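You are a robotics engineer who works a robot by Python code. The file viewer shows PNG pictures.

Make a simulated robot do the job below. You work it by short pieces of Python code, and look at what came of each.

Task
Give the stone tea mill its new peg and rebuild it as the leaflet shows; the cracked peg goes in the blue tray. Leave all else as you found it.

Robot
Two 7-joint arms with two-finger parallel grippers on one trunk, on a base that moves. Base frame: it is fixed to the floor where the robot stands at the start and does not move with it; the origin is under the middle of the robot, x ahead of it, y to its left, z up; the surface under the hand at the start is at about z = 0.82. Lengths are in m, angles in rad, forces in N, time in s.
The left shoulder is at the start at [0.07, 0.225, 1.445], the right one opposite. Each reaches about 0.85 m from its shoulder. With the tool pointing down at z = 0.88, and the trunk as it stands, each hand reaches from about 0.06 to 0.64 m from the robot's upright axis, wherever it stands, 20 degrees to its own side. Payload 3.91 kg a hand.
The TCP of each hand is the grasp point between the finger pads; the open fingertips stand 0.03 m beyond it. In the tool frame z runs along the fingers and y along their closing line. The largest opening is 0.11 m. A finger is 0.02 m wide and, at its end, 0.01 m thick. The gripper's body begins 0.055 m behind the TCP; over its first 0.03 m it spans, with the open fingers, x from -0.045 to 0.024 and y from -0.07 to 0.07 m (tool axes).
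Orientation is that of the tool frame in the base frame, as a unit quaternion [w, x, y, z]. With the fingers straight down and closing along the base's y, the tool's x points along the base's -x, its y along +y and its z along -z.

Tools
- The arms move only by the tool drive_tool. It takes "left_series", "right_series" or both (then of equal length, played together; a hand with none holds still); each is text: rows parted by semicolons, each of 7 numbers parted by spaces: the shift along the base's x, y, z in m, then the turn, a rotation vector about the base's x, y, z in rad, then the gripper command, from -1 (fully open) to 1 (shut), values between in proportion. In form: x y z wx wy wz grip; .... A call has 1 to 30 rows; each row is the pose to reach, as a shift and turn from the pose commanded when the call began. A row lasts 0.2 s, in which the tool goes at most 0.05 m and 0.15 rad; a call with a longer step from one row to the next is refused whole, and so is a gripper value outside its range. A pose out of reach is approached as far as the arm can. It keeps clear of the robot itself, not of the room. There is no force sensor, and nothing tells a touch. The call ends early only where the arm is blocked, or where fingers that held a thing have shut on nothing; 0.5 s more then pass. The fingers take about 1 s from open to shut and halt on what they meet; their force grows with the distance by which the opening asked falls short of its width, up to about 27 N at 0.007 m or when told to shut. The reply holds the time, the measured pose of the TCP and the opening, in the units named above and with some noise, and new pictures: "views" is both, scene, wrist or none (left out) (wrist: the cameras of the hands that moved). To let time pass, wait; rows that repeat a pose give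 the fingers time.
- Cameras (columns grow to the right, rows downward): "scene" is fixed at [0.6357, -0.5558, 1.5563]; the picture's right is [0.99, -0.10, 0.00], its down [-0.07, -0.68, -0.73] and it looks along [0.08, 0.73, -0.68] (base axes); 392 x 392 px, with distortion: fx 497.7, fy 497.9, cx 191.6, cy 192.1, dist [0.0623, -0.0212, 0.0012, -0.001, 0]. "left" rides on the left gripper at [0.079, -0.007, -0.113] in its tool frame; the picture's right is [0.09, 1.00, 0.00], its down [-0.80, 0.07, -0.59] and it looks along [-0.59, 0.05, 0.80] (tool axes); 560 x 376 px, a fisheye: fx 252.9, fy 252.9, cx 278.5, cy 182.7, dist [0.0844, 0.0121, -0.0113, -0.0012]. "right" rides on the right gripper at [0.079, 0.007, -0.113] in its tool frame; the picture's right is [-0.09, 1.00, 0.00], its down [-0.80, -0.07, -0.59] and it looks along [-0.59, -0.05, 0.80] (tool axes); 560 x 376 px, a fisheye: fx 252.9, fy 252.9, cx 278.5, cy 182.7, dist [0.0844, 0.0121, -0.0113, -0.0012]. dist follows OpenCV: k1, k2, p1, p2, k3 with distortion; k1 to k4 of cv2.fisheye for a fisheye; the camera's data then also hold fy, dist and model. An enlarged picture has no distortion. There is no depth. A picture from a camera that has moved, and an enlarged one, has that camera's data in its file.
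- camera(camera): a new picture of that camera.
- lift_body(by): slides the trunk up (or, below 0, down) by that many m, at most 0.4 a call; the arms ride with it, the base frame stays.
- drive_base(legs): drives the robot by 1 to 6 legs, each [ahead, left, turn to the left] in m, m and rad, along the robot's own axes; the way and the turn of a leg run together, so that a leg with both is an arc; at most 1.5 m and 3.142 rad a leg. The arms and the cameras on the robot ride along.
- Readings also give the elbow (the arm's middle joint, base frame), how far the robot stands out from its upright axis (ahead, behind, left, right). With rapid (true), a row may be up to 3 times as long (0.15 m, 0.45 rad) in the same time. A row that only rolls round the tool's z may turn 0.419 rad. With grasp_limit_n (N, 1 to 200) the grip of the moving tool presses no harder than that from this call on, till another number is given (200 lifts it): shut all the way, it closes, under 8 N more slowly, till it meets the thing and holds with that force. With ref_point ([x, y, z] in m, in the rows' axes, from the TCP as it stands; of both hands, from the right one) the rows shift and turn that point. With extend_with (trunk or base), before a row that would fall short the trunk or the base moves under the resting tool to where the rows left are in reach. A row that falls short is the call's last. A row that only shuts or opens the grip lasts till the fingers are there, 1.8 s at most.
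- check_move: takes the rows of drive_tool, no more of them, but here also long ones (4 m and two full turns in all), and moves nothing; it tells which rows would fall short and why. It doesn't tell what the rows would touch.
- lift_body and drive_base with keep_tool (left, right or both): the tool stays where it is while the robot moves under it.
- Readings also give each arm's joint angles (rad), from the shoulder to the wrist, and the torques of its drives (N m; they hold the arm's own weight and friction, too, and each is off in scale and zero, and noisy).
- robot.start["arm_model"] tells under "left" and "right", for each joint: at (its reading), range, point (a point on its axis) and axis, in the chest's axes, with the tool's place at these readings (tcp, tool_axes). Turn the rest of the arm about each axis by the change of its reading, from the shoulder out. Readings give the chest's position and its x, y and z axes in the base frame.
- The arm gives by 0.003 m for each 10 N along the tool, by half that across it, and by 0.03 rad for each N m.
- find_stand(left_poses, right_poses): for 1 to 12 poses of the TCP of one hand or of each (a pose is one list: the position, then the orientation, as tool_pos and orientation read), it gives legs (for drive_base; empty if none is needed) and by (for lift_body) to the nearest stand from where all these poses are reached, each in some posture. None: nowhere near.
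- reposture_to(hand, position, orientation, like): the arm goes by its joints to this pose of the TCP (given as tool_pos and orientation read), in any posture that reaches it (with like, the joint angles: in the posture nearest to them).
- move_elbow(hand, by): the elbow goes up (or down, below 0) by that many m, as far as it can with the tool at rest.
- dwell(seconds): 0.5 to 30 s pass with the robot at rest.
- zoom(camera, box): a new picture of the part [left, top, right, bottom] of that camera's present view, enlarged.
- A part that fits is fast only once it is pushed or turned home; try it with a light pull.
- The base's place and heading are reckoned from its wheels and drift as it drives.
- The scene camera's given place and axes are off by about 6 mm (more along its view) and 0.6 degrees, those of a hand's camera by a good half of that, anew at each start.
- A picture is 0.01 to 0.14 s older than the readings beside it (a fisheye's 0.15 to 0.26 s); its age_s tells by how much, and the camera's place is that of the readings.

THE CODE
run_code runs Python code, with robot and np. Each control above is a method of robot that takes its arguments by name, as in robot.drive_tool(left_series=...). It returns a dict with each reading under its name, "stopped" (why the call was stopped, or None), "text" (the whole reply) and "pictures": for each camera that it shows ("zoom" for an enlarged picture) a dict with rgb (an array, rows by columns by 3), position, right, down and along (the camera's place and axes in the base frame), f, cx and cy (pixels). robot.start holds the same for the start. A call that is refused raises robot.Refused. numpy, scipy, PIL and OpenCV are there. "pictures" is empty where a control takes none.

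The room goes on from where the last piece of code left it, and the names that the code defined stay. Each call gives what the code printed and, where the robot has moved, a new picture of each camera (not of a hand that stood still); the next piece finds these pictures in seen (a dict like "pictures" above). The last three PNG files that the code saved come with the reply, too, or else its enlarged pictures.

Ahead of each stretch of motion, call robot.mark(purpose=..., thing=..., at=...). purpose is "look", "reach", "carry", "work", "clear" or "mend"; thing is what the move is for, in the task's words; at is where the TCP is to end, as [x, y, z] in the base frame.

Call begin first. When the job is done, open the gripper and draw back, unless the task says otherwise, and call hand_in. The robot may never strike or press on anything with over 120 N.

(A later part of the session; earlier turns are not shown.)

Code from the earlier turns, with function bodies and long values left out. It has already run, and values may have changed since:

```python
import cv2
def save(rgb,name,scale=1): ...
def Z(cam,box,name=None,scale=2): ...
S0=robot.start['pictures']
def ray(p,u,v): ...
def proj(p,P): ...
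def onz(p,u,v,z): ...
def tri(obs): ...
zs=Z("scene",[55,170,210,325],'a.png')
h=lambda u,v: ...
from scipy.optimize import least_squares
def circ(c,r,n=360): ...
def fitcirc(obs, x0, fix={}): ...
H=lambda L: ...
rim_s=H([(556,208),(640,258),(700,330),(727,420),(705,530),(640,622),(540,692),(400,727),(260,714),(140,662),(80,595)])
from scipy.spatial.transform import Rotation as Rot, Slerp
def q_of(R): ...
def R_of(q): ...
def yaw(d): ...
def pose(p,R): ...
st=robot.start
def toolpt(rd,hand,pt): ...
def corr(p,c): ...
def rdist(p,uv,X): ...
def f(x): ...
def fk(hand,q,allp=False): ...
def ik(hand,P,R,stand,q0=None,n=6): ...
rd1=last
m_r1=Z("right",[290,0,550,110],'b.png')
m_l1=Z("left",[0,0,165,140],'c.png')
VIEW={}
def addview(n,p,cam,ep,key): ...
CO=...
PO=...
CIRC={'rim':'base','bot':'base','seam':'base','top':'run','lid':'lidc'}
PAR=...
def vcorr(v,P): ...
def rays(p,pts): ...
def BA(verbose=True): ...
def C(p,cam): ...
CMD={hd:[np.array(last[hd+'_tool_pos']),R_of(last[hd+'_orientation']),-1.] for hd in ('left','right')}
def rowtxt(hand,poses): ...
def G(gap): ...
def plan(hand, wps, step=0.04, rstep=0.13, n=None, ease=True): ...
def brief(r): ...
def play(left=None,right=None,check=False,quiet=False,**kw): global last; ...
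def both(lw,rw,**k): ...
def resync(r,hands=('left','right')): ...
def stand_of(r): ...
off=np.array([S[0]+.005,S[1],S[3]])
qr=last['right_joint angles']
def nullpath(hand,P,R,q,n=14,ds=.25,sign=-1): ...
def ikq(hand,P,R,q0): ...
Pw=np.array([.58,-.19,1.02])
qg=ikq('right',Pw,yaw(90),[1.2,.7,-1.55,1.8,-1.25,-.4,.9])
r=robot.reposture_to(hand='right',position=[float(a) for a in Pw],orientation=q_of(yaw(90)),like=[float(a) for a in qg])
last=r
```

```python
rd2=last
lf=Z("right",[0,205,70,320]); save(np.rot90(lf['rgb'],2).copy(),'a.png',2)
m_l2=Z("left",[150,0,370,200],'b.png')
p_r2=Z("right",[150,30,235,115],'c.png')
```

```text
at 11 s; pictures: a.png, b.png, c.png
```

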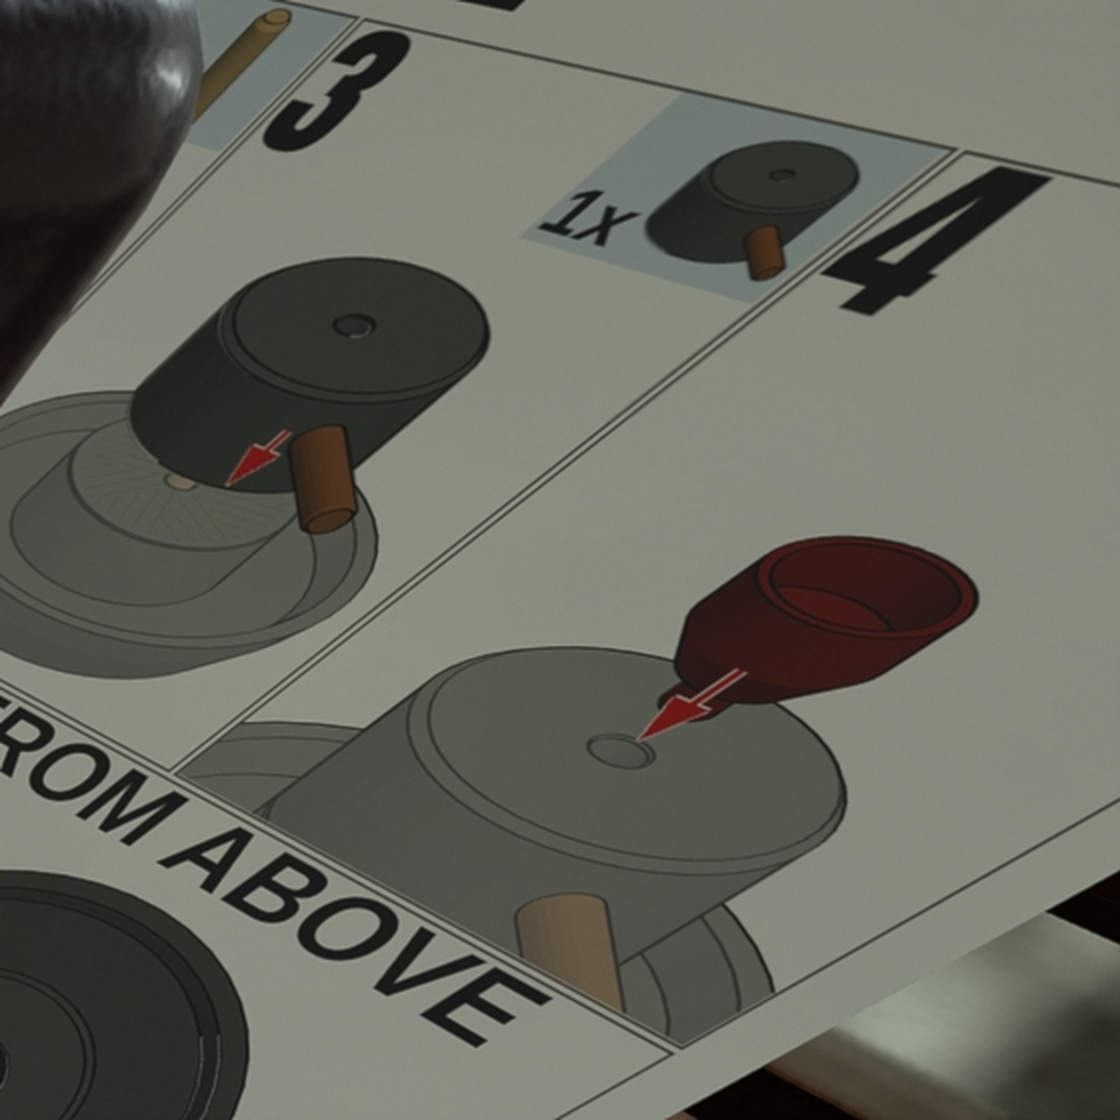

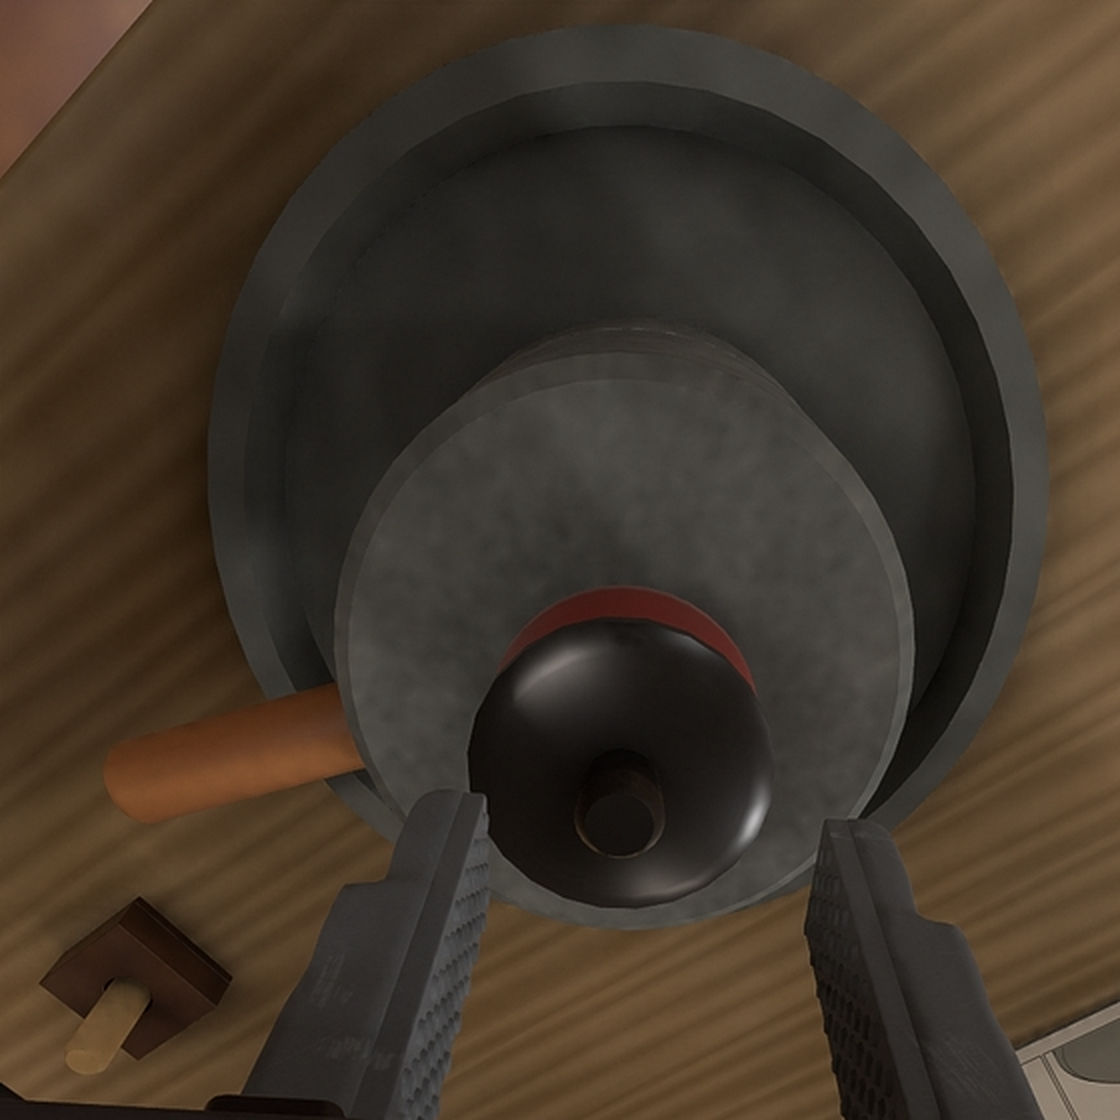

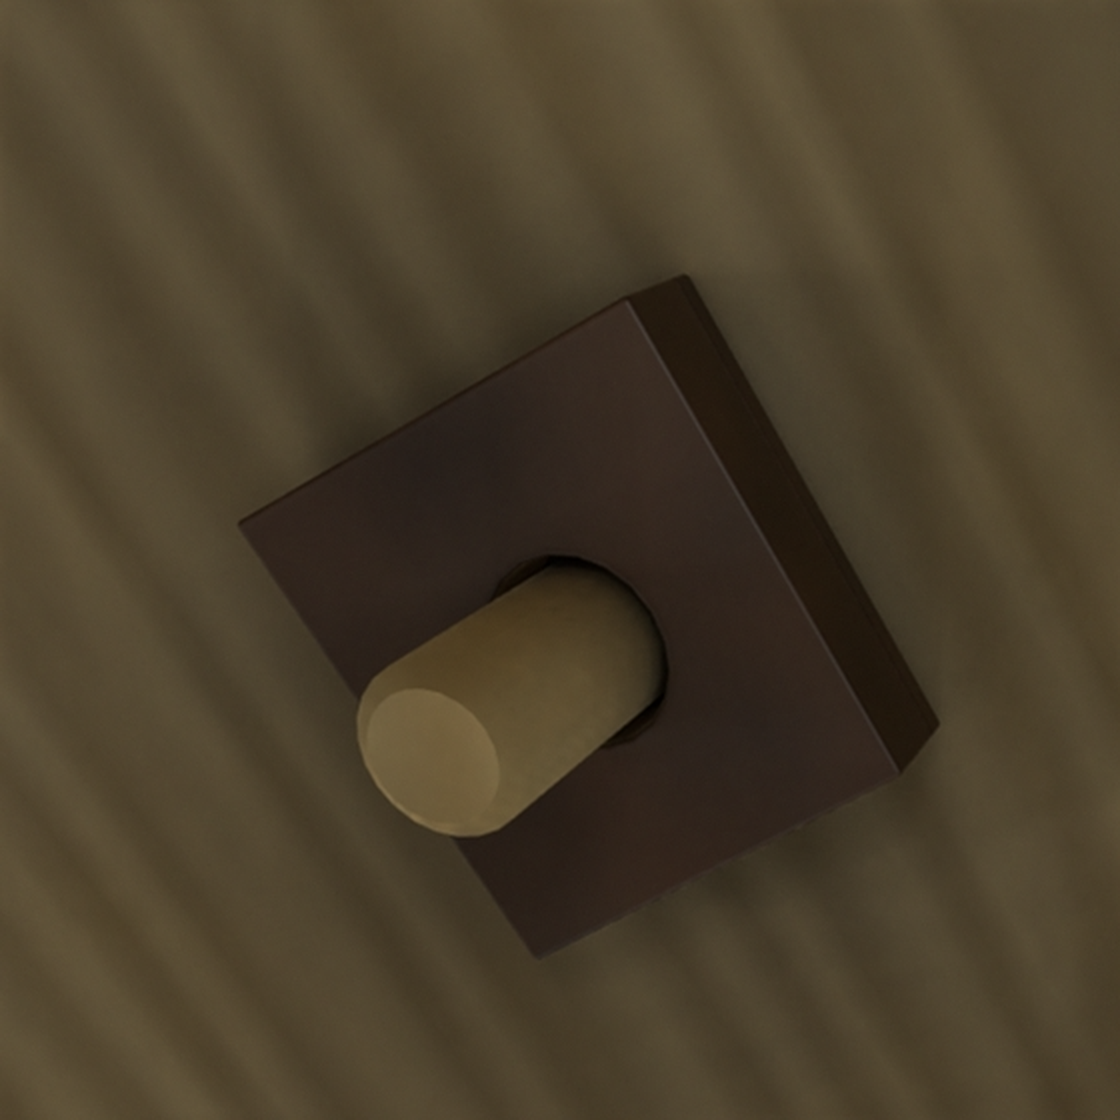

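```python
addview('m_l2',m_l2,'left',1,'l2'); addview('p_r2',p_r2,'right',1,'r2')
CO[0]=('zs','rim',rim_s[:4])
for i,c in enumerate(CO):
    if c[:2]==('m_l1','rim'): CO[i]=(c[0],c[1],c[2][:4]+c[2][-3:])
CO+=[('m_l2','rim',H([(630,25),(500,45),(380,110),(280,215),(222,350),(208,470),(222,590),(262,690),(360,817),(760,45),(880,112),(975,220),(1032,350),(1047,480),(1030,610),(975,740),(910,815)])),
     ('m_l2','top',H([(334,660),(345,570),(385,475),(460,398),(550,359),(630,352),(720,368),(800,412),(870,492),(908,590),(913,680),(895,760),(365,770),(560,921),(620,929),(720,913),(790,880)])),
     ('m_l2','lid',H([(468,760),(485,697),(530,647),(610,617),(690,634),(750,685)]))]
PO+=[('m_l2','knob',h(619,824)),('m_l2','hc3',h(39,982)),('m_l2','hc2',h(133,908)),('m_l2','hc1',h(217,1006)),('m_l2','hc4',h(139,1060)),('m_l2','peg',h(82,1061)),
     ('p_r2','peg',h(432,756)),('p_r2','hc4',h(238,524)),('p_r2','hc3',h(627,298)),('p_r2','hc2',h(901,773)),('p_r2','hc1',h(538,960))]
BA()
m=C(m_l2,'left')
for uv in [(330,685),(125,740),(362,769),(150,822)]: print(onz(m,*h(*uv),.933))
print('handle end',tri([(C(zs,'scene'),*h(356,636)),(vcorr(VIEW['zr'],PAR),*h(42,740))]))
# knob radius and foot
k=PAR['p_knob']
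print(np.linalg.norm(onz(m,*h(574,815),1.025)-onz(m,*h(665,815),1.025)))
def z_at_radius(p,uv,c,r):
    o,d=ray(p,*uv); a=d[:2]@d[:2]; b=(o[:2]-c[:2])@d[:2]; cc=(o[:2]-c[:2])@(o[:2]-c[:2])-r*r
    return o+d*(-b-np.sqrt(b*b-a*cc))/a
print('knob foot',z_at_radius(m,h(620,749),k,.007),z_at_radius(C(zs,'scene'),h(335,137),k,.007))
print(robot.camera(camera='left').keys())
```

```text
zl rim [-0.3  0.5 -0.2 -0.1 -0.   0.6 -0.4 -0.2  0.4  1.2 -0.3  0.9]
zr lid [-1.5 -0.5  0.1  0.  -0.1]
zs bot [ 0.3  0.1  0.1 -0.2  1.6  1.3 -0.2]
m_l1 bot [ 0.9 -2.5 -1.5  0.6  0.2]
m_l1 knob [-0.4  0.3 -0.6]
p_r1 hc2 [-0.3  3.5 -1.4]
m_l2 hc2 [ 1.6 -1.3  1.6]
p_r2 hc2 [-0.6  0.3 -0.1]
rms 1.0761057573761137
cal_scene [-0.0041  0.0013  0.0077 -0.0019 -0.0033  0.0007]
cal_left [ 0.0021  0.0019 -0.0004  0.0128 -0.0024  0.0078]
cal_right [-0.0021  0.0033  0.005   0.0025 -0.0089  0.0028]
drift [ 0.0008 -0.001   0.0018]
screw [ 0.0231 -0.0627  0.0454  0.0249 -0.0001]
c_base [0.5808 0.0323]
c_run [0.5808 0.0322]
c_lidc [0.5812 0.0326]
zr_rim [0.8649 0.1224]
zr_top [0.9593 0.0646]
zr_seam [0.895  0.0655]
zr_lid [1.0063 0.0292]
zr_bot [0.8507 0.0656]
p_mat [0.5699 0.608  0.8169]
p_hc4 [ 0.7198 -0.2303  0.8401]
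p_peg [ 0.6879 -0.2151  0.8839]
p_hc3 [ 0.6725 -0.2465  0.8406]
p_nut1 [0.6013 0.7911 0.832 ]
p_hc1 [ 0.7033 -0.1837  0.8403]
p_knob [0.581  0.0324 1.028 ]
p_nut2 [0.6226 0.7299 0.8319]
p_hc2 [ 0.6573 -0.1981  0.8342]
[ 0.5692 -0.0428  0.933 ]
[ 0.5683 -0.1003  0.933 ]
[ 0.5921 -0.0447  0.933 ]
[ 0.5908 -0.1067  0.933 ]
handle end (array([ 0.5788, -0.1047,  0.9336]), [np.float64(0.0003301789838329435), np.float64(0.00033017898383293524)])
0.015988420306606715
knob foot [0.5742 0.0342 1.0114] [0.5799 0.0255 1.0117]
dict_keys(['stopped', 'text', 'taken', 'pictures'])
at 11 s; pictures: none, as the robot has not moved
```

```python
del PAR['p_hc2']; BA(False); print(PAR['p_knob'],PAR['p_hc2'],PAR['p_peg'],PAR['c_run'],PAR['c_base'],PAR['c_lidc'])
def rebase(*hands):
    for hd in hands: CMD[hd][0]=np.array(last[hd+'_tool_pos']); CMD[hd][1]=R_of(last[hd+'_orientation'])
rebase('left')
k=PAR['p_knob']; LG=np.array([k[0],k[1],1.0445])
robot.mark(purpose="reach",thing="lid of the tea mill",at=LG.tolist())
play(left=plan('left',[(LG+[0,0,.015],yaw(-20),G(.04)),(LG,yaw(-20),G(.034))],step=.015))
zz=Z("left",[200,90,360,230],'a.png')
```

```text
zl rim [-0.3  0.5 -0.2 -0.1 -0.   0.6 -0.4 -0.2  0.4  1.2 -0.3  0.9]
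zr lid [-1.5 -0.5  0.1  0.  -0.1]
zs bot [ 0.3  0.1  0.1 -0.2  1.6  1.3 -0.2]
m_l1 bot [ 0.9 -2.5 -1.5  0.6  0.2]
m_l1 knob [-0.4  0.3 -0.6]
p_r1 hc2 [-0.3  3.5 -1.4]
m_l2 hc2 [ 1.6 -1.3  1.6]
p_r2 hc2 [-0.6  0.3 -0.1]
rms 1.076105784203358
[0.581  0.0324 1.028 ] [ 0.6573 -0.1981  0.8342] [ 0.6879 -0.2151  0.8839] [0.5808 0.0322] [0.5808 0.0323] [0.5812 0.0326]
left [0.5817, 0.0357, 1.0462] gap 0.0343 err mm [0.7 3.3 1.7] rot [ 0.003 -0.007 -0.001] q [1.471, 0.175, -1.913, 1.703, -1.227, -0.154, 2.74] tq [16.07, -0.66, 6.98, 0.09, -0.19, -0.06, 0.12]
right [0.5807, -0.1911, 1.022] gap 0.1031 err mm [ 0.7 -1.1  2. ] rot [-0.001 -0.001  0.006] q [1.087, 1.014, -1.55, 1.937, -1.283, -0.377, 0.862] tq [8.86, 3.09, 7.27, 1.66, -0.04, 0.03, -0.2]
t 13.0 stopped None ["left joints allow a turn about the tool's z of: [6.109, -0.349]"] [0.2012, 0.0484, -0.001] [0.2059, 0.0443, 1.4465]
at 13 s; pictures: scene, left, a.png
```

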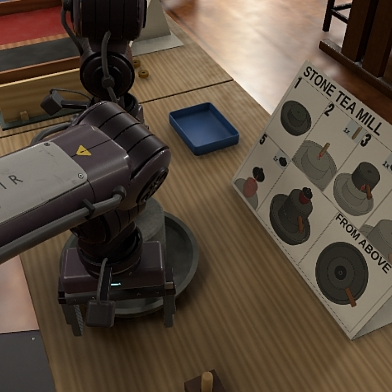

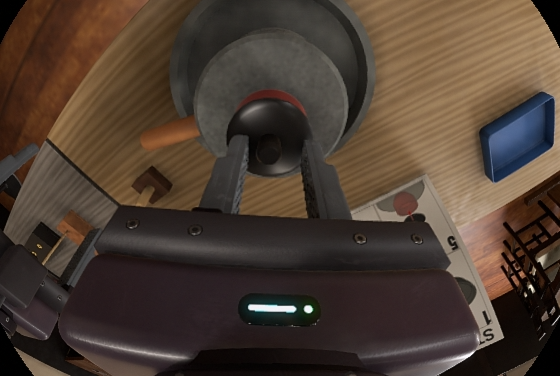

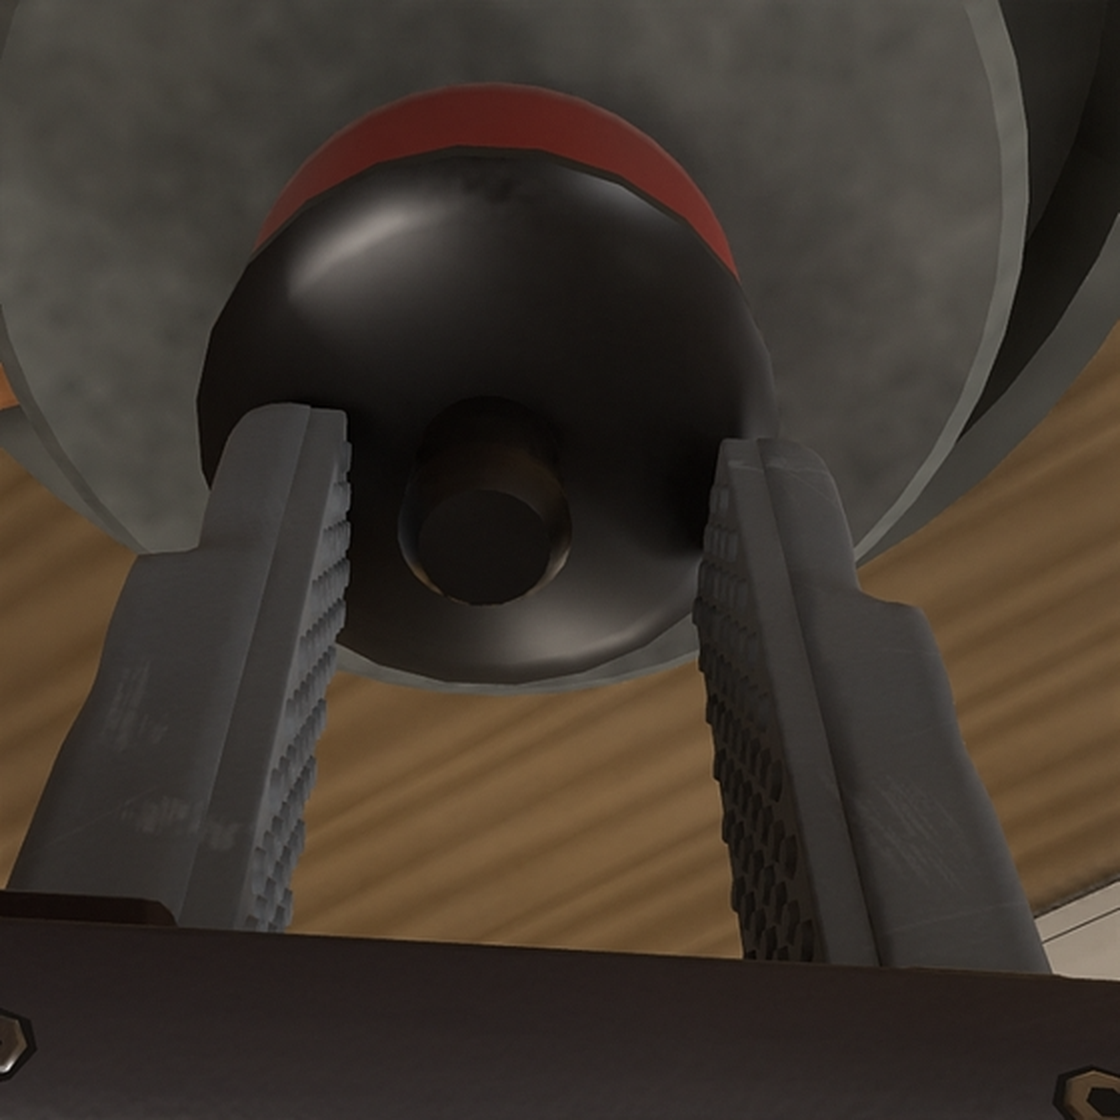

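```python
MOUNT={}
for hd in ('left','right'):
    p=S0[hd]; M=np.stack([p['right'],p['down'],p['along']],1); Rt=R_of(st[hd+'_orientation'])
    MOUNT[hd]=(Rt.inv().apply(p['position']-np.array(st[hd+'_tool_pos'])),Rt.inv()*Rot.from_matrix(M)); print(MOUNT[hd][0],MOUNT[hd][1].as_matrix())
def tool_from(p,hd):
    Rt=Rot.from_matrix(np.stack([p['right'],p['down'],p['along']],1))*MOUNT[hd][1].inv()
    return p['position']-Rt.apply(MOUNT[hd][0]),Rt
def now(hd): return tool_from(robot.camera(camera=hd)['pictures'][hd],hd)
for i in range(3):
    p,R=now('left'); print(p,(R*yaw(-20).inv()).as_rotvec())
print('at l2',tool_from(m_l2,'left')[0],'zz',tool_from(zz,'left')[0])
X=PAR['p_hc1']+PAR['p_hc3']-PAR['p_hc4']
for v,n,uv in PO:
    if n=='hc2': print(v,rdist(vcorr(VIEW[v],PAR),uv,X)*1000,np.array(uv)*2,proj(vcorr(VIEW[v],PAR),X)*2)
print(onz(C(zz,'left'),*h(483,547),1.028))
```

```text
[ 0.0791 -0.0071 -0.1116] [[ 0.0889 -0.8008 -0.5923]
 [ 0.996   0.0702  0.0546]
 [-0.0021 -0.5949  0.8038]]
[ 0.0798  0.0074 -0.113 ] [[-0.0884 -0.8011 -0.592 ]
 [ 0.9961 -0.0722 -0.051 ]
 [-0.0019 -0.5942  0.8044]]
[0.583  0.0348 1.0469] [ 0.0006 -0.0057 -0.0003]
[0.583  0.0348 1.0469] [ 0.0006 -0.0057 -0.0003]
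[0.583  0.0348 1.0469] [ 0.0006 -0.0057 -0.0003]
at l2 [0.5782 0.0392 1.0803] zz [0.583  0.0348 1.0469]
z1 [-0.8476  0.7222  0.3293] [188.5 659.5] [[180.4341 652.7663]]
p_r1 [-0.6456 -0.1628 -0.0541] [633.5 298.5] [[629.9177 291.3318]]
m_l2 [ 1.7699 -5.4957  4.6828] [132.5 907.5] [[117.6849 920.7346]]
p_r2 [-0.1626  0.0001 -0.0449] [900.5 772.5] [[902.0389 772.2553]]
[0.5793 0.0318 1.028 ]
at 13 s; pictures: none, as the robot has not moved
```

```python
for hd,sg in (('left',1),('right',-1)):
    MOUNT[hd]=(np.array([.0791,-sg*.007,-.1128]),Rot.from_matrix(np.array([[sg*.0887,-.801,-.592],[.996,sg*.0712,sg*.0528],[0,-.5945,.804]])))
st=dict(robot.start)
for hd in ('left','right'):
    p,R=tool_from(S0[hd],hd); st[hd+'_tool_pos']=p; st[hd+'_orientation']=q_of(R)
for rd,pic,hd in ((robot.start,S0['left'],'left'),(robot.start,S0['right'],'right'),(rd1,m_l1,'left'),(rd1,m_r1,'right'),(rd2,m_l2,'left'),(rd2,p_r2,'right'),(last,zz,'left')):
    print(hd,(tool_from(pic,hd)[0]-rd[hd+'_tool_pos'])*1000)
PO=[o for o in PO if o[:2]!=('m_l2','hc2')]
addview('m_l3',zz,'left',1,'l3'); PO.append(('m_l3','knob',h(483,547)))
CO.append(('m_l3','lid',H([(255,252),(320,192),(400,156),(470,145),(560,155),(640,190),(715,250)])))
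BA()
print(now('left')[0])
```

```text
left [ 0.0076  0.129  -1.1329]
right [-0.7472  0.6207  0.1258]
left [ 1.2661 -0.764   0.1566]
right [ 0.1463 -0.4561  0.5387]
left [ 1.9084 -0.5615 -1.1309]
right [-1.4427 -0.6837 -0.1152]
left [ 1.376  -0.8035 -0.434 ]
zr lid [-1.7 -0.8 -0.1 -0.1 -0.2]
zs bot [ 0.2  0.1  0.1 -0.2  1.5  1.3 -0.2]
m_r1 rim [ 0.5  0.2  0.3 -0.4 -0.6  0.1  0.2 -0.  -1.4]
m_l1 bot [ 0.8 -2.5 -1.5  0.6  0.3]
m_l1 knob [-0.6  0.2 -0.5]
rms 0.8631611623637213
cal_scene [-0.0049  0.0014  0.0087 -0.0021 -0.0031  0.0016]
cal_left [ 0.0023  0.0012  0.0003  0.0125 -0.0032  0.0089]
cal_right [-0.0015  0.0028  0.0044  0.0026 -0.0098  0.0033]
drift [ 0.0005 -0.0009  0.0009]
screw [ 0.0233 -0.063   0.0452  0.0248 -0.0001]
c_base [0.5798 0.0324]
c_run [0.5799 0.0323]
c_lidc [0.5802 0.0327]
zr_rim [0.8645 0.1223]
zr_top [0.9589 0.0646]
zr_seam [0.8947 0.0654]
zr_lid [1.0059 0.0292]
zr_bot [0.8504 0.0656]
p_mat [0.5699 0.6069 0.817 ]
p_hc4 [ 0.7186 -0.2308  0.8395]
p_peg [ 0.6866 -0.2153  0.8835]
p_hc3 [ 0.6713 -0.247   0.8399]
p_nut1 [0.6016 0.7894 0.8321]
p_hc1 [ 0.7019 -0.1839  0.84  ]
p_knob [0.58   0.0325 1.0276]
p_nut2 [0.6228 0.7285 0.832 ]
p_hc2 [ 0.6553 -0.2002  0.8396]
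[0.5831 0.0349 1.0458]
at 13 s; pictures: none, as the robot has not moved
```

```python
def rebase(*hands,rot=False):
    for hd in hands:
        p,R=now(hd); CMD[hd][0]=(p+np.array(last[hd+'_tool_pos']))/2
        if rot: CMD[hd][1]=R
rebase('left',rot=True)
LG=np.array([.5799,.0324,1.0445]); RL=yaw(-20)
play(left=[(LG,RL,G(.028)),(LG,RL,1),(LG,RL,1)],grasp_limit_n=12)
lid_grasp=now('left'); print(lid_grasp[0])
if .011<last['left_finger_gap']<.019:
    robot.mark(purpose="carry",thing="lid of the tea mill",at=[.47,.36,.862])
    play(left=plan('left',[(LG+[0,0,.025],RL,1)],step=.01))
    zz=Z("left",[180,40,380,230],'a.png')
```

```text
left [0.579, 0.0331, 1.0422] gap 0.0145 err mm [-0.9  0.7 -2.3] rot [ 0.003  0.006 -0.001] q [1.463, 0.166, -1.911, 1.693, -1.227, -0.148, 2.738] tq [15.98, -0.49, 6.87, -0.14, -0.19, 0.01, 0.02]
right [0.5807, -0.1911, 1.0219] gap 0.1031 err mm [ 0.7 -1.1  1.9] rot [-0.001 -0.001  0.006] q [1.087, 1.014, -1.55, 1.937, -1.283, -0.377, 0.862] tq [8.83, 3.24, 7.57, 1.59, -0.09, -0.01, -0.18]
t 15.3 stopped None ["left joints allow a turn about the tool's z of: [6.109, -0.349]"] [0.2012, 0.0484, -0.001] [0.2059, 0.0443, 1.4465]
[0.5796 0.0332 1.0432]
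left [0.5803, 0.0342, 1.0679] gap 0.0145 err mm [ 0.4  1.8 -1.6] rot [ 0.003  0.004 -0.001] q [1.517, 0.178, -1.881, 1.74, -1.262, -0.106, 2.775] tq [15.78, -0.47, 7.51, -0.43, -0.19, 0.1, 0.06]
right [0.5806, -0.1911, 1.0219] gap 0.1031 err mm [ 0.6 -1.1  1.9] rot [-0.001 -0.001  0.006] q [1.089, 1.016, -1.548, 1.941, -1.286, -0.375, 0.866] tq [9.39, 3.67, 7.59, 1.89, -0.08, 0.07, -0.19]
t 16.4 stopped None ["left joints allow a turn about the tool's z of: [6.109, -0.175]"] [0.2012, 0.0484, -0.001] [0.2067, 0.044, 1.4449]
at 16 s; pictures: scene, left, a.png
```

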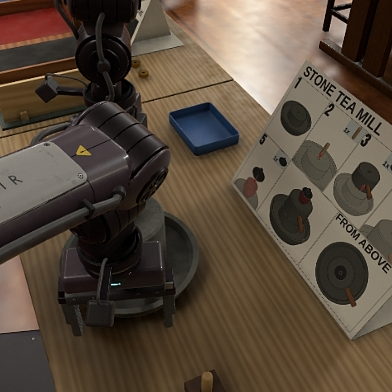

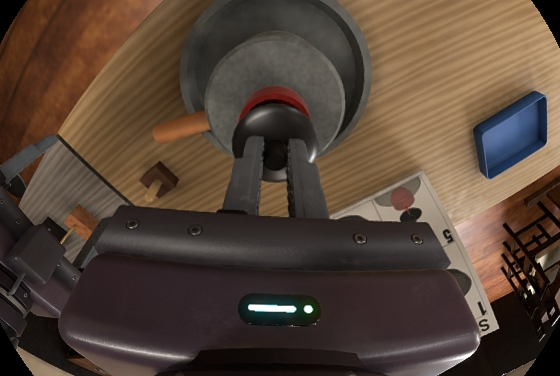

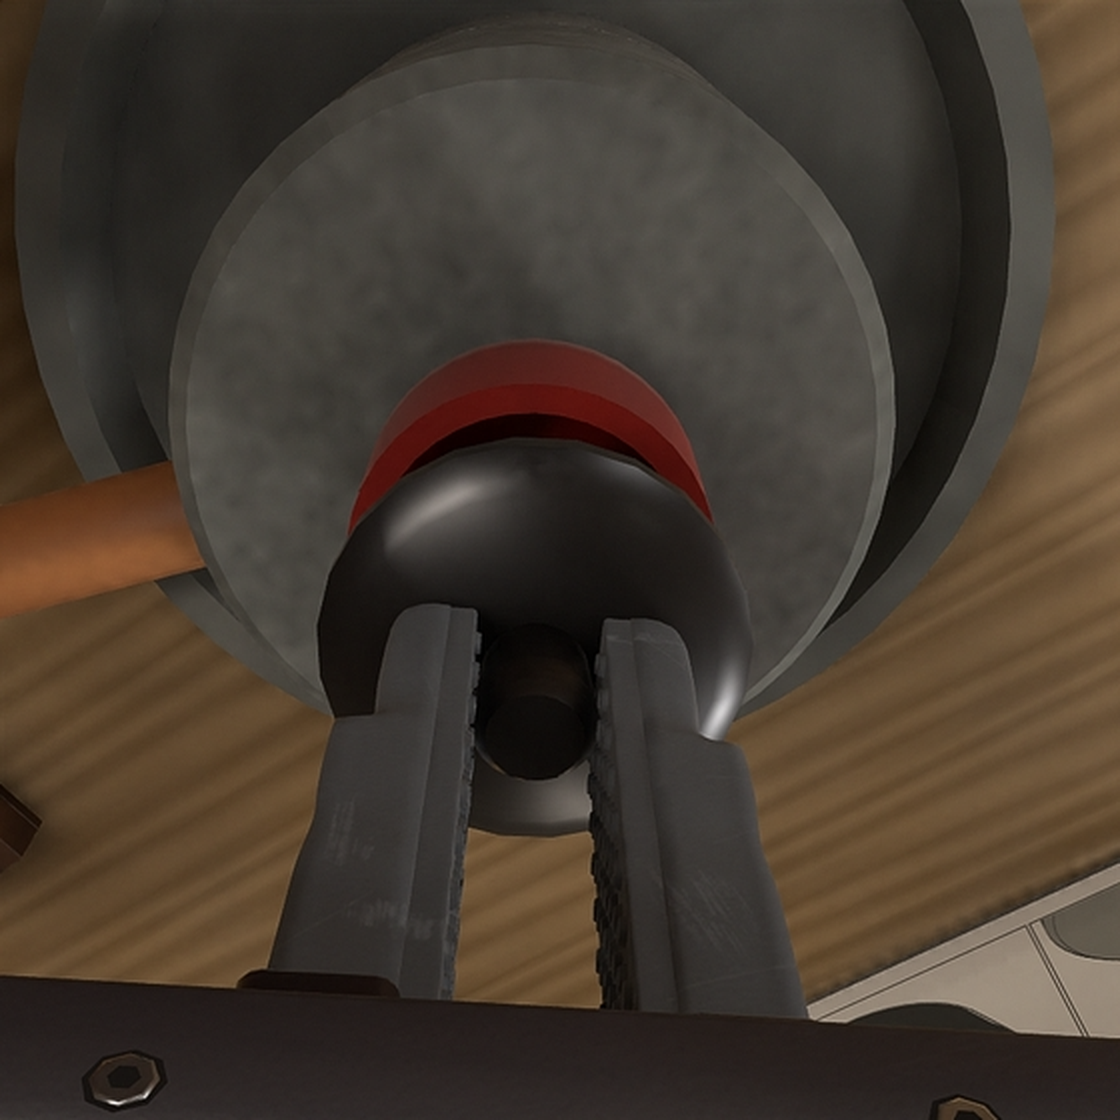

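```python
LP=np.array([.50,.27,.859])
p=plan('left',[([.56,.10,1.07],RL,1),([.505,.255,.97],RL,1),(LP+[0,0,.02],RL,1)])
p+=[(LP+[0,0,.01],RL,1),(LP+[0,0,.004],RL,1),(LP,RL,1)]
play(left=p,check=True)
robot.mark(purpose="carry",thing="lid of the tea mill",at=LP.tolist())
play(left=p)
print(now('left')[0])
zz=Z("left",[180,40,380,230],'a.png',1.5)
```

```text
every row is in reach
left [0.4991, 0.2712, 0.8618] gap 0.0146 err mm [-0.9  1.2  2.8] rot [ 0.003  0.004 -0.001] q [1.065, 0.812, -2.136, 1.726, -0.663, -0.464, 2.014] tq [7.61, 0.27, 2.03, 0.45, 0.14, 0.42, 0.04]
right [0.5791, -0.1907, 1.0216] gap 0.1031 err mm [-0.9 -0.7  1.6] rot [-0.001 -0.001  0.006] q [1.087, 1.014, -1.548, 1.934, -1.283, -0.375, 0.86] tq [9.43, 2.93, 7.01, 1.46, 0.09, 0.16, -0.27]
t 19.4 stopped None ["left joints allow a turn about the tool's z of: [5.236, -1.222]"] [0.2012, 0.0484, -0.001] [0.2028, 0.0458, 1.4453]
[0.4986 0.2696 0.8637]
at 19 s; pictures: scene, left, a.png
```

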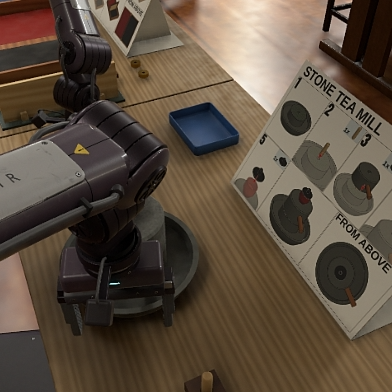

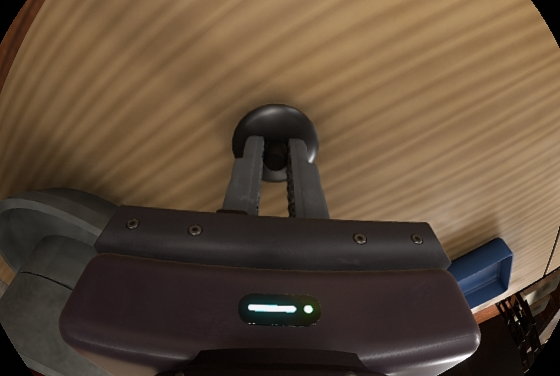

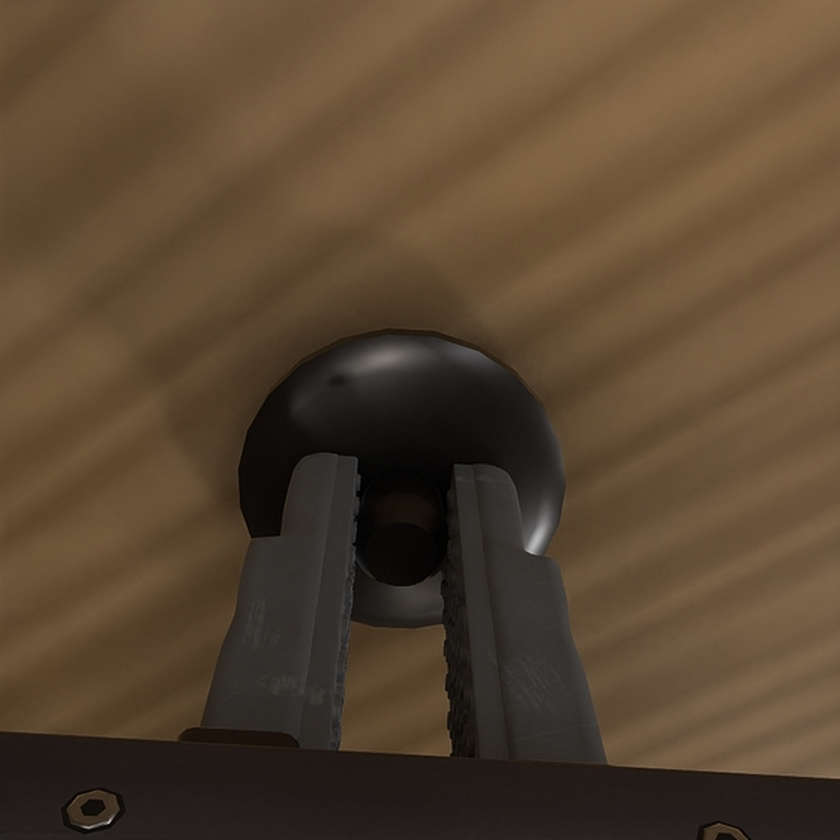

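```python
lid_park=(now('left')[0]+np.array(last['left_tool_pos']))/2
robot.mark(purpose="clear",thing="lid of the tea mill",at=(LP+[0,0,.04]).tolist())
play(left=[(LP+[0,0,.003],RL,1),(LP+[0,0,.003],RL,G(.036))],quiet=True)
HG=np.array([.5799,.0324,1.014])
robot.mark(purpose="reach",thing="red hopper",at=HG.tolist())
play(left=plan('left',[(LP+[0,0,.05],RL,G(.05)),([.52,.22,1.02],RL,G(.08)),([.57,.06,1.06],RL,G(.082)),(HG+[0,0,.04],RL,G(.082))]))
zz=Z("left",[170,20,380,220],'a.png'); print(now('left')[0])
```

```text
left [0.5759, 0.034, 1.0557] gap 0.0805 err mm [-4.   1.6  1.7] rot [ 0.003  0.004 -0.001] q [1.442, 0.188, -1.85, 1.721, -1.288, -0.171, 2.745] tq [15.64, -0.42, 7.13, -0.3, -0.09, -0.07, 0.03]
right [0.5804, -0.1908, 1.0212] gap 0.1031 err mm [ 0.4 -0.8  1.2] rot [-0.001 -0.001  0.006] q [1.087, 1.014, -1.548, 1.939, -1.285, -0.377, 0.866] tq [9.44, 2.85, 7.61, 1.71, -0.2, -0.01, -0.2]
t 22.9 stopped None ["left joints allow a turn about the tool's z of: [6.109, -0.349]"] [0.2012, 0.0483, -0.001] [0.2067, 0.0441, 1.4463]
[0.5756 0.0348 1.0549]
at 23 s; pictures: scene, left, a.png
```

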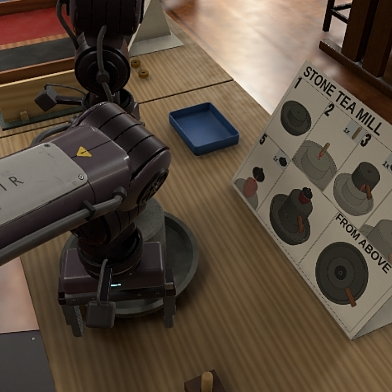

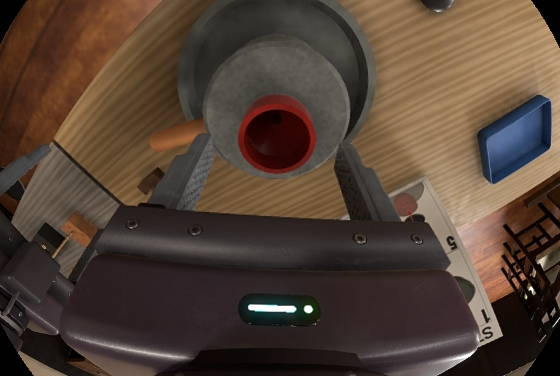

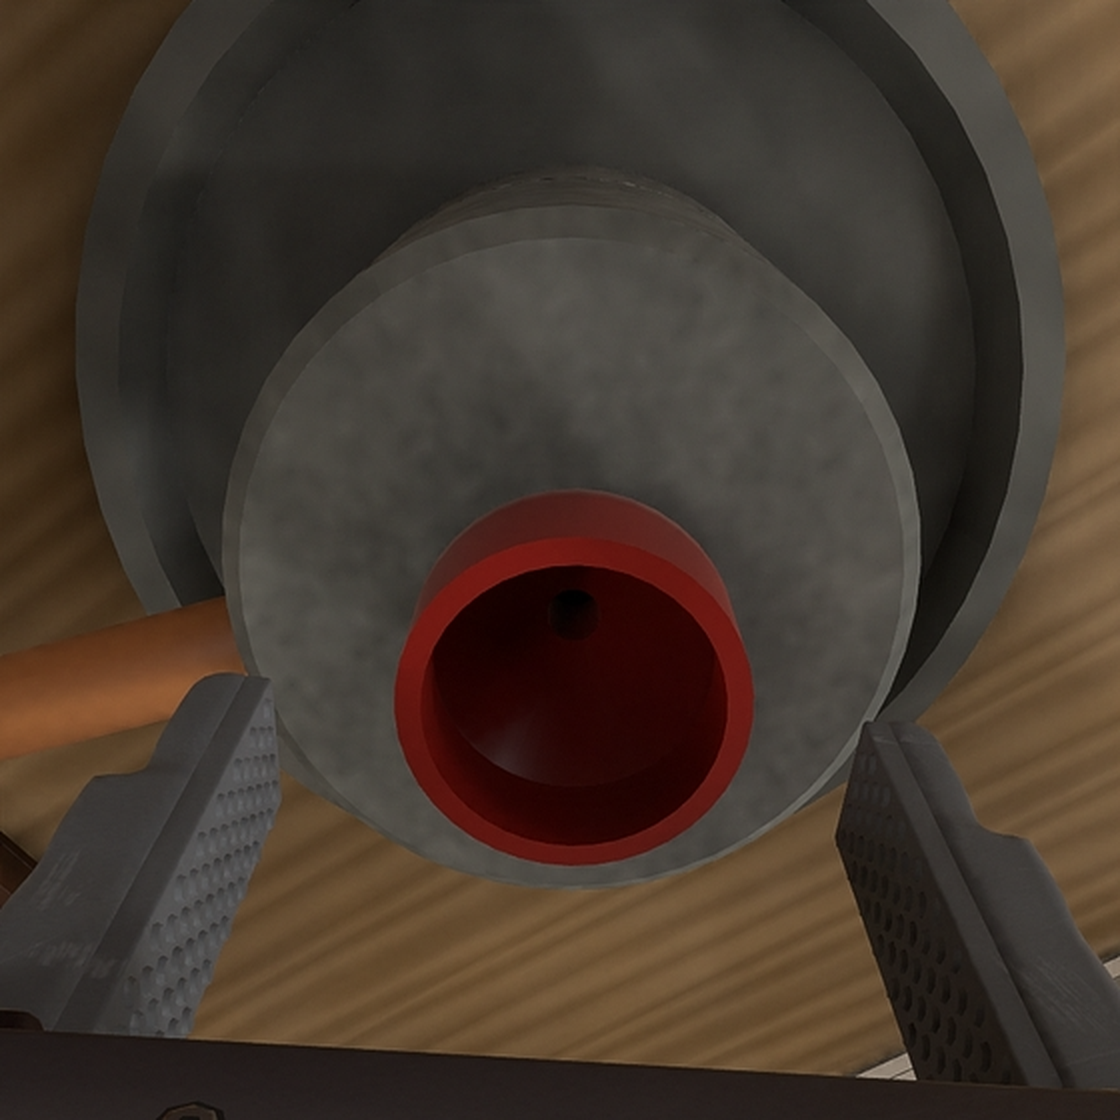

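```python
from scipy.ndimage import map_coordinates, gaussian_filter, gaussian_filter1d
def edges(p,c,r,w=.002,n=120,ang=None,Rm=None):
    img=gaussian_filter(p['rgb'].astype(float),(0.8,0.8,0)); out=[]; rr=np.linspace(r-w,r+w,41)
    for t in (np.linspace(0,2*np.pi,n,endpoint=False) if ang is None else np.radians(ang)):
        dv=np.array([np.cos(t),np.sin(t),0]); dv=dv if Rm is None else Rm@dv
        uv=proj(p,np.array(c)+np.outer(rr,dv))
        if uv.min()<2 or uv[:,0].max()>img.shape[1]-3 or uv[:,1].max()>img.shape[0]-3: continue
        v=np.stack([map_coordinates(img[:,:,k],[uv[:,1],uv[:,0]],order=1) for k in range(3)],1)
        g=np.linalg.norm(gaussian_filter1d(v,1.5,axis=0,order=1,mode='nearest'),axis=1); i=int(np.argmax(g))
        if 1<i<39: out.append(tuple(uv[i]))
    return out
def autocirc(p,c,r,w=.002,free='r',ang=None,draw=None):
    x=np.r_[c,r].astype(float); idx=[0,1]+([3] if free=='r' else [2] if free=='z' else [])
    for ww in (w,w*.6):
        pts=edges(p,x[:3],x[3],ww,ang=ang); o,d=rays(p,pts)
        def f(y):
            xx=x.copy(); xx[idx]=y; X=o+d*((xx[2]-o[2])/d[:,2])[:,None]; return np.linalg.norm(X[:,:2]-xx[:2],axis=1)-xx[3]
        s=least_squares(f,x[idx],loss='cauchy',f_scale=.0002,x_scale=.001); x[idx]=s.x
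    inl=np.abs(s.fun)<.0004
    if draw:
        im=cv2.resize(p['rgb'],None,fx=2,fy=2)
        for (u,v),k in zip(pts,inl): cv2.circle(im,(int(u*2+.5),int(v*2+.5)),2,(0,255,0) if k else (255,0,255),-1)
        save(im,draw)
    return x,inl.sum(),len(pts),[q for q,k in zip(pts,inl) if k]
m=C(zz,'left')
print(autocirc(m,[.58,.0325,1.006],.0285)[:3],autocirc(m,[.58,.0325,1.006],.0245)[:3],autocirc(m,[.58,.0325,.8645],.1223,w=.004)[:3])
addview('m_l4',zz,'left',1,'l4'); CO.append(('m_l4','rim',autocirc(m,[.58,.0325,.8645],.1223,w=.004)[3][::4]))
play(left=plan('left',[(HG+[.001,0,.015],RL,G(.076)),(HG+[.001,0,0],RL,G(.072))],step=.015))
zz=Z("left",[170,40,380,240],'a.png',1.5); print(now('left')[0])
print(autocirc(C(zz,'left'),[.58,.0325,1.006],.0245)[:3])
```

```text
(array([0.581 , 0.0314, 1.006 , 0.0285]), np.int64(48), 116) (array([0.5794, 0.0339, 1.006 , 0.0258]), np.int64(65), 116) (array([0.5776, 0.0343, 0.8645, 0.1226]), np.int64(61), 93)
left [0.5806, 0.0332, 1.0137] gap 0.0722 err mm [-0.3  0.8 -0.3] rot [0.003 0.006 0.001] q [1.384, 0.161, -1.918, 1.625, -1.203, -0.202, 2.679] tq [15.61, -1.35, 6.85, -0.38, -0.26, 0.18, 0.05]
right [0.5805, -0.191, 1.0212] gap 0.1031 err mm [ 0.5 -1.   1.2] rot [-0.001 -0.001  0.006] q [1.089, 1.016, -1.548, 1.941, -1.286, -0.375, 0.866] tq [9.28, 3.0, 6.97, 1.51, 0.01, 0.03, -0.18]
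t 24.0 stopped None ["left joints allow a turn about the tool's z of: [6.109, -0.349]"] [0.2012, 0.0484, -0.001] [0.2064, 0.0447, 1.4448]
[0.581  0.0334 1.0132]
(array([0.5789, 0.0329, 1.006 , 0.0236]), np.int64(120), 120)
at 24 s; pictures: scene, left, a.png
```

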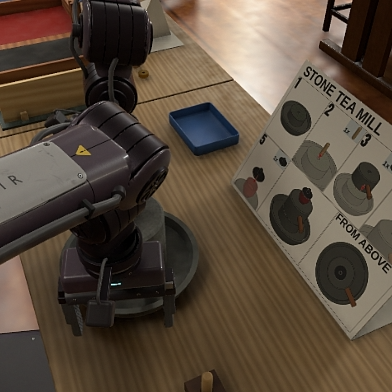

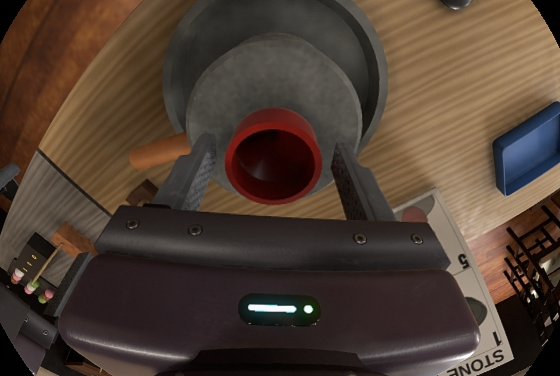

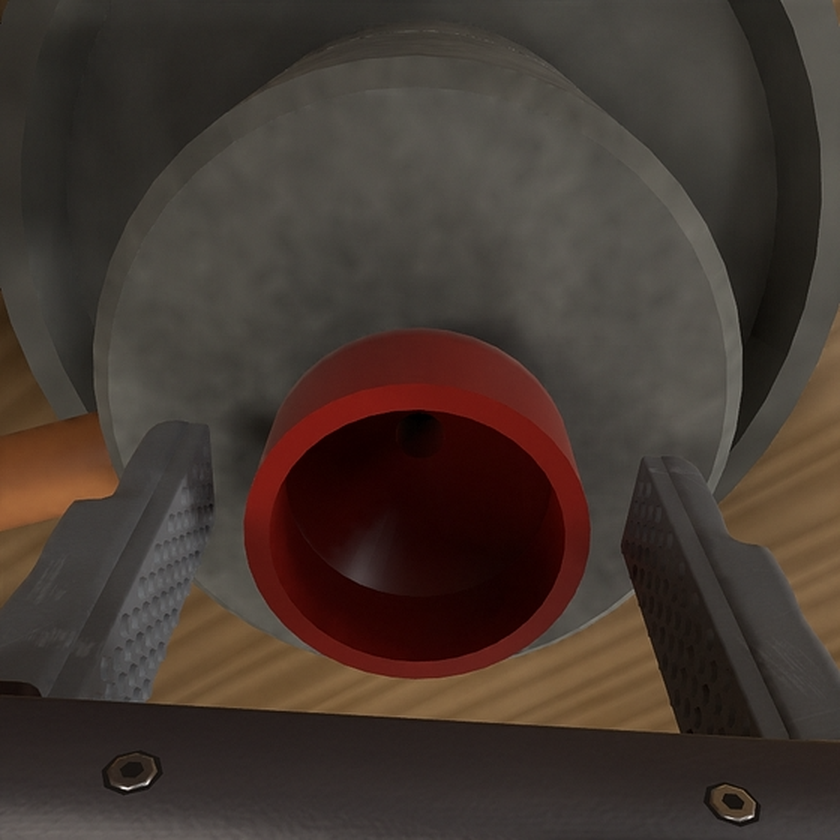

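```python
m=C(zz,'left'); addview('m_l5',zz,'left',1,'l5')
CIRC['hin']='hop'; PAR['c_hop']=np.array([.579,.033]); PAR['zr_hin']=np.array([1.006,.0236])
CO.append(('m_l5','hin',autocirc(m,[.579,.033,1.006],.0236)[3][::8]))
a=autocirc(C(VIEW['m_l4'][0],'left'),[.578,.034,1.006],.0236); print(a[:3]); CO.append(('m_l4','hin',a[3][::8]))
HG=np.array([.5792,.0322,1.014])
play(left=[(HG,RL,G(.068)),(HG,RL,1),(HG,RL,1)],grasp_limit_n=14)
hop_grasp=(now('left')[0]+np.array(last['left_tool_pos']))/2; print(hop_grasp)
if .05<last['left_finger_gap']<.06:
    robot.mark(purpose="carry",thing="red hopper",at=[.63,.25,.885])
    play(left=plan('left',[(HG+[0,0,.04],RL,1)],step=.008))
    zz=Z("left",[170,40,380,240],'a.png',1.5); print(now('left')[0])
    print(autocirc(C(zz,'left'),[.579,.033,1.046],.0236,w=.003)[:3])
```

```text
(array([0.5777, 0.0353, 1.006 , 0.0237]), np.int64(120), 120)
left [0.5782, 0.0319, 1.0126] gap 0.0552 err mm [-1.  -0.3 -1.4] rot [ 0.     0.002 -0.001] q [1.381, 0.161, -1.918, 1.63, -1.203, -0.209, 2.684] tq [14.62, -1.27, 6.19, 0.62, -0.02, 0.19, 0.03]
right [0.5806, -0.1908, 1.021] gap 0.1031 err mm [ 0.6 -0.8  1. ] rot [-0.001 -0.001  0.006] q [1.089, 1.016, -1.548, 1.941, -1.286, -0.375, 0.866] tq [9.24, 3.08, 7.21, 1.43, -0.11, 0.02, -0.18]
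t 25.5 stopped None ["left joints allow a turn about the tool's z of: [6.109, -0.349]"] [0.2013, 0.0484, -0.001] [0.2065, 0.0448, 1.4448]
[0.5791 0.0324 1.0128]
left [0.5782, 0.0332, 1.0531] gap 0.0552 err mm [-1.   1.  -0.9] rot [-0.003  0.007  0.001] q [1.442, 0.188, -1.85, 1.71, -1.285, -0.168, 2.737] tq [15.08, -1.01, 7.05, -0.34, -0.23, 0.1, 0.05]
right [0.5806, -0.1909, 1.0211] gap 0.1031 err mm [ 0.6 -0.9  1.1] rot [-0.001 -0.001  0.006] q [1.089, 1.016, -1.548, 1.941, -1.286, -0.375, 0.866] tq [8.62, 2.68, 7.36, 1.87, -0.03, 0.02, -0.21]
t 27.0 stopped None ["left joints allow a turn about the tool's z of: [6.109, -0.349]"] [0.2012, 0.0484, -0.001] [0.2064, 0.0449, 1.4448]
[0.579  0.0337 1.0539]
(array([0.5789, 0.0336, 1.046 , 0.0238]), np.int64(115), 120)
at 27 s; pictures: scene, left, a.png
```

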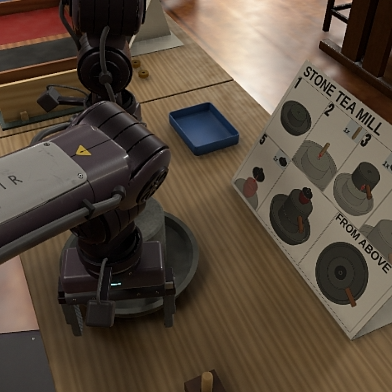

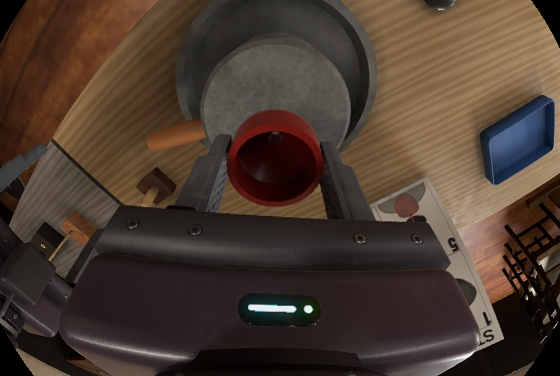

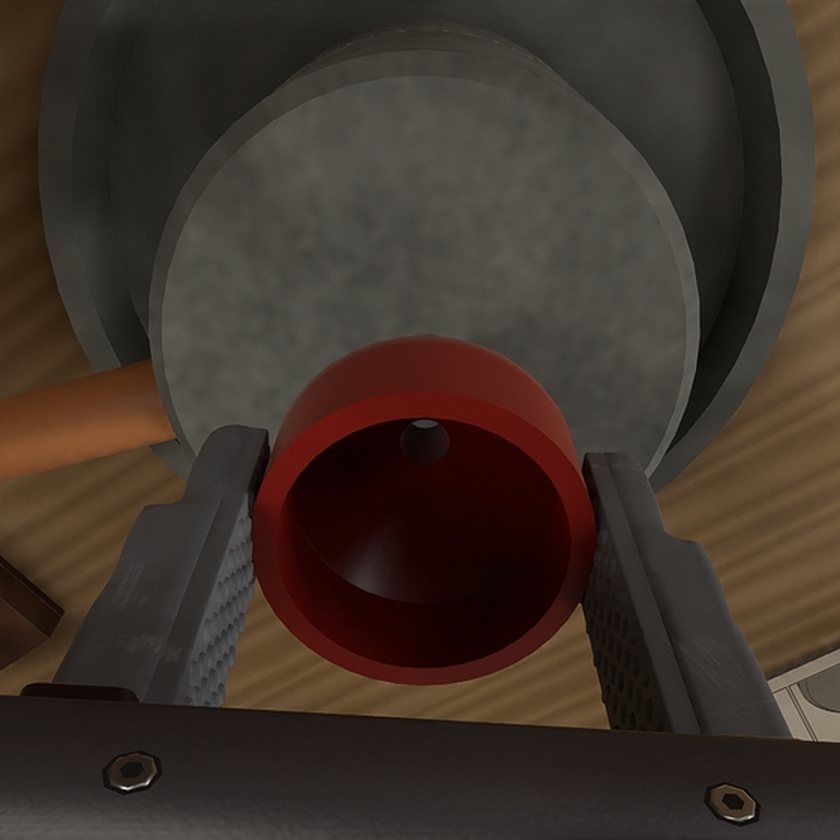

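```python
m=C(zz,'left'); k15=lambda u,v:((u-.25)/1.5,(v-.25)/1.5)
for zc in (1.0,1.005,1.01): print(onz(m,*k15(425,440),zc),onz(m,*k15(400,440),zc),onz(m,*k15(450,440),zc))
for zc in (.985,.99,.995): print(onz(m,*k15(424,428),zc))
HP=np.array([.705,.235,.885]); print(proj(C(S0['scene'],'scene'),[[.705,.235,.85],[.705,.235,.817]]))
p=plan('left',[([.62,.125,1.045],RL,1),([.695,.225,.97],RL,1),(HP+[0,0,.025],RL,1)],step=.035)
play(left=p,check=True)
robot.mark(purpose="carry",thing="red hopper",at=HP.tolist())
play(left=p); tp=now('left')[0]; print(tp)
zh=Z("scene",[150,110,220,190],'a.png')
```

```text
[0.5803 0.0331 1.    ] [0.579  0.0281 1.    ] [0.5817 0.038  1.    ]
[0.5781 0.0338 1.005 ] [0.5767 0.029  1.005 ] [0.5794 0.0386 1.005 ]
[0.5758 0.0345 1.01  ] [0.5745 0.0298 1.01  ] [0.5771 0.0391 1.01  ]
[0.5842 0.0316 0.985 ]
[0.5821 0.0323 0.99  ]
[0.5799 0.0329 0.995 ]
[[189.007  180.1138]
 [189.1115 191.5388]]
every row is in reach
left [0.7008, 0.2378, 0.912] gap 0.0552 err mm [-4.2  2.8  2. ] rot [-0.003  0.005 -0.001] q [1.272, 0.463, -2.056, 1.194, -0.899, -0.037, 2.005] tq [18.05, 0.38, 5.3, -1.0, -0.28, 0.06, 0.06]
right [0.5791, -0.1895, 1.0209] gap 0.1031 err mm [-0.9  0.5  0.9] rot [-0.001 -0.001  0.006] q [1.087, 1.016, -1.548, 1.941, -1.283, -0.377, 0.862] tq [9.31, 3.08, 7.46, 1.84, -0.03, 0.09, -0.25]
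t 29.4 stopped None ["left joints allow a turn about the tool's z of: [5.236, -4.014]"] [0.2012, 0.0484, -0.001] [0.2074, 0.0449, 1.4453]
[0.7016 0.2383 0.9107]
at 29 s; pictures: scene, left, a.png
```

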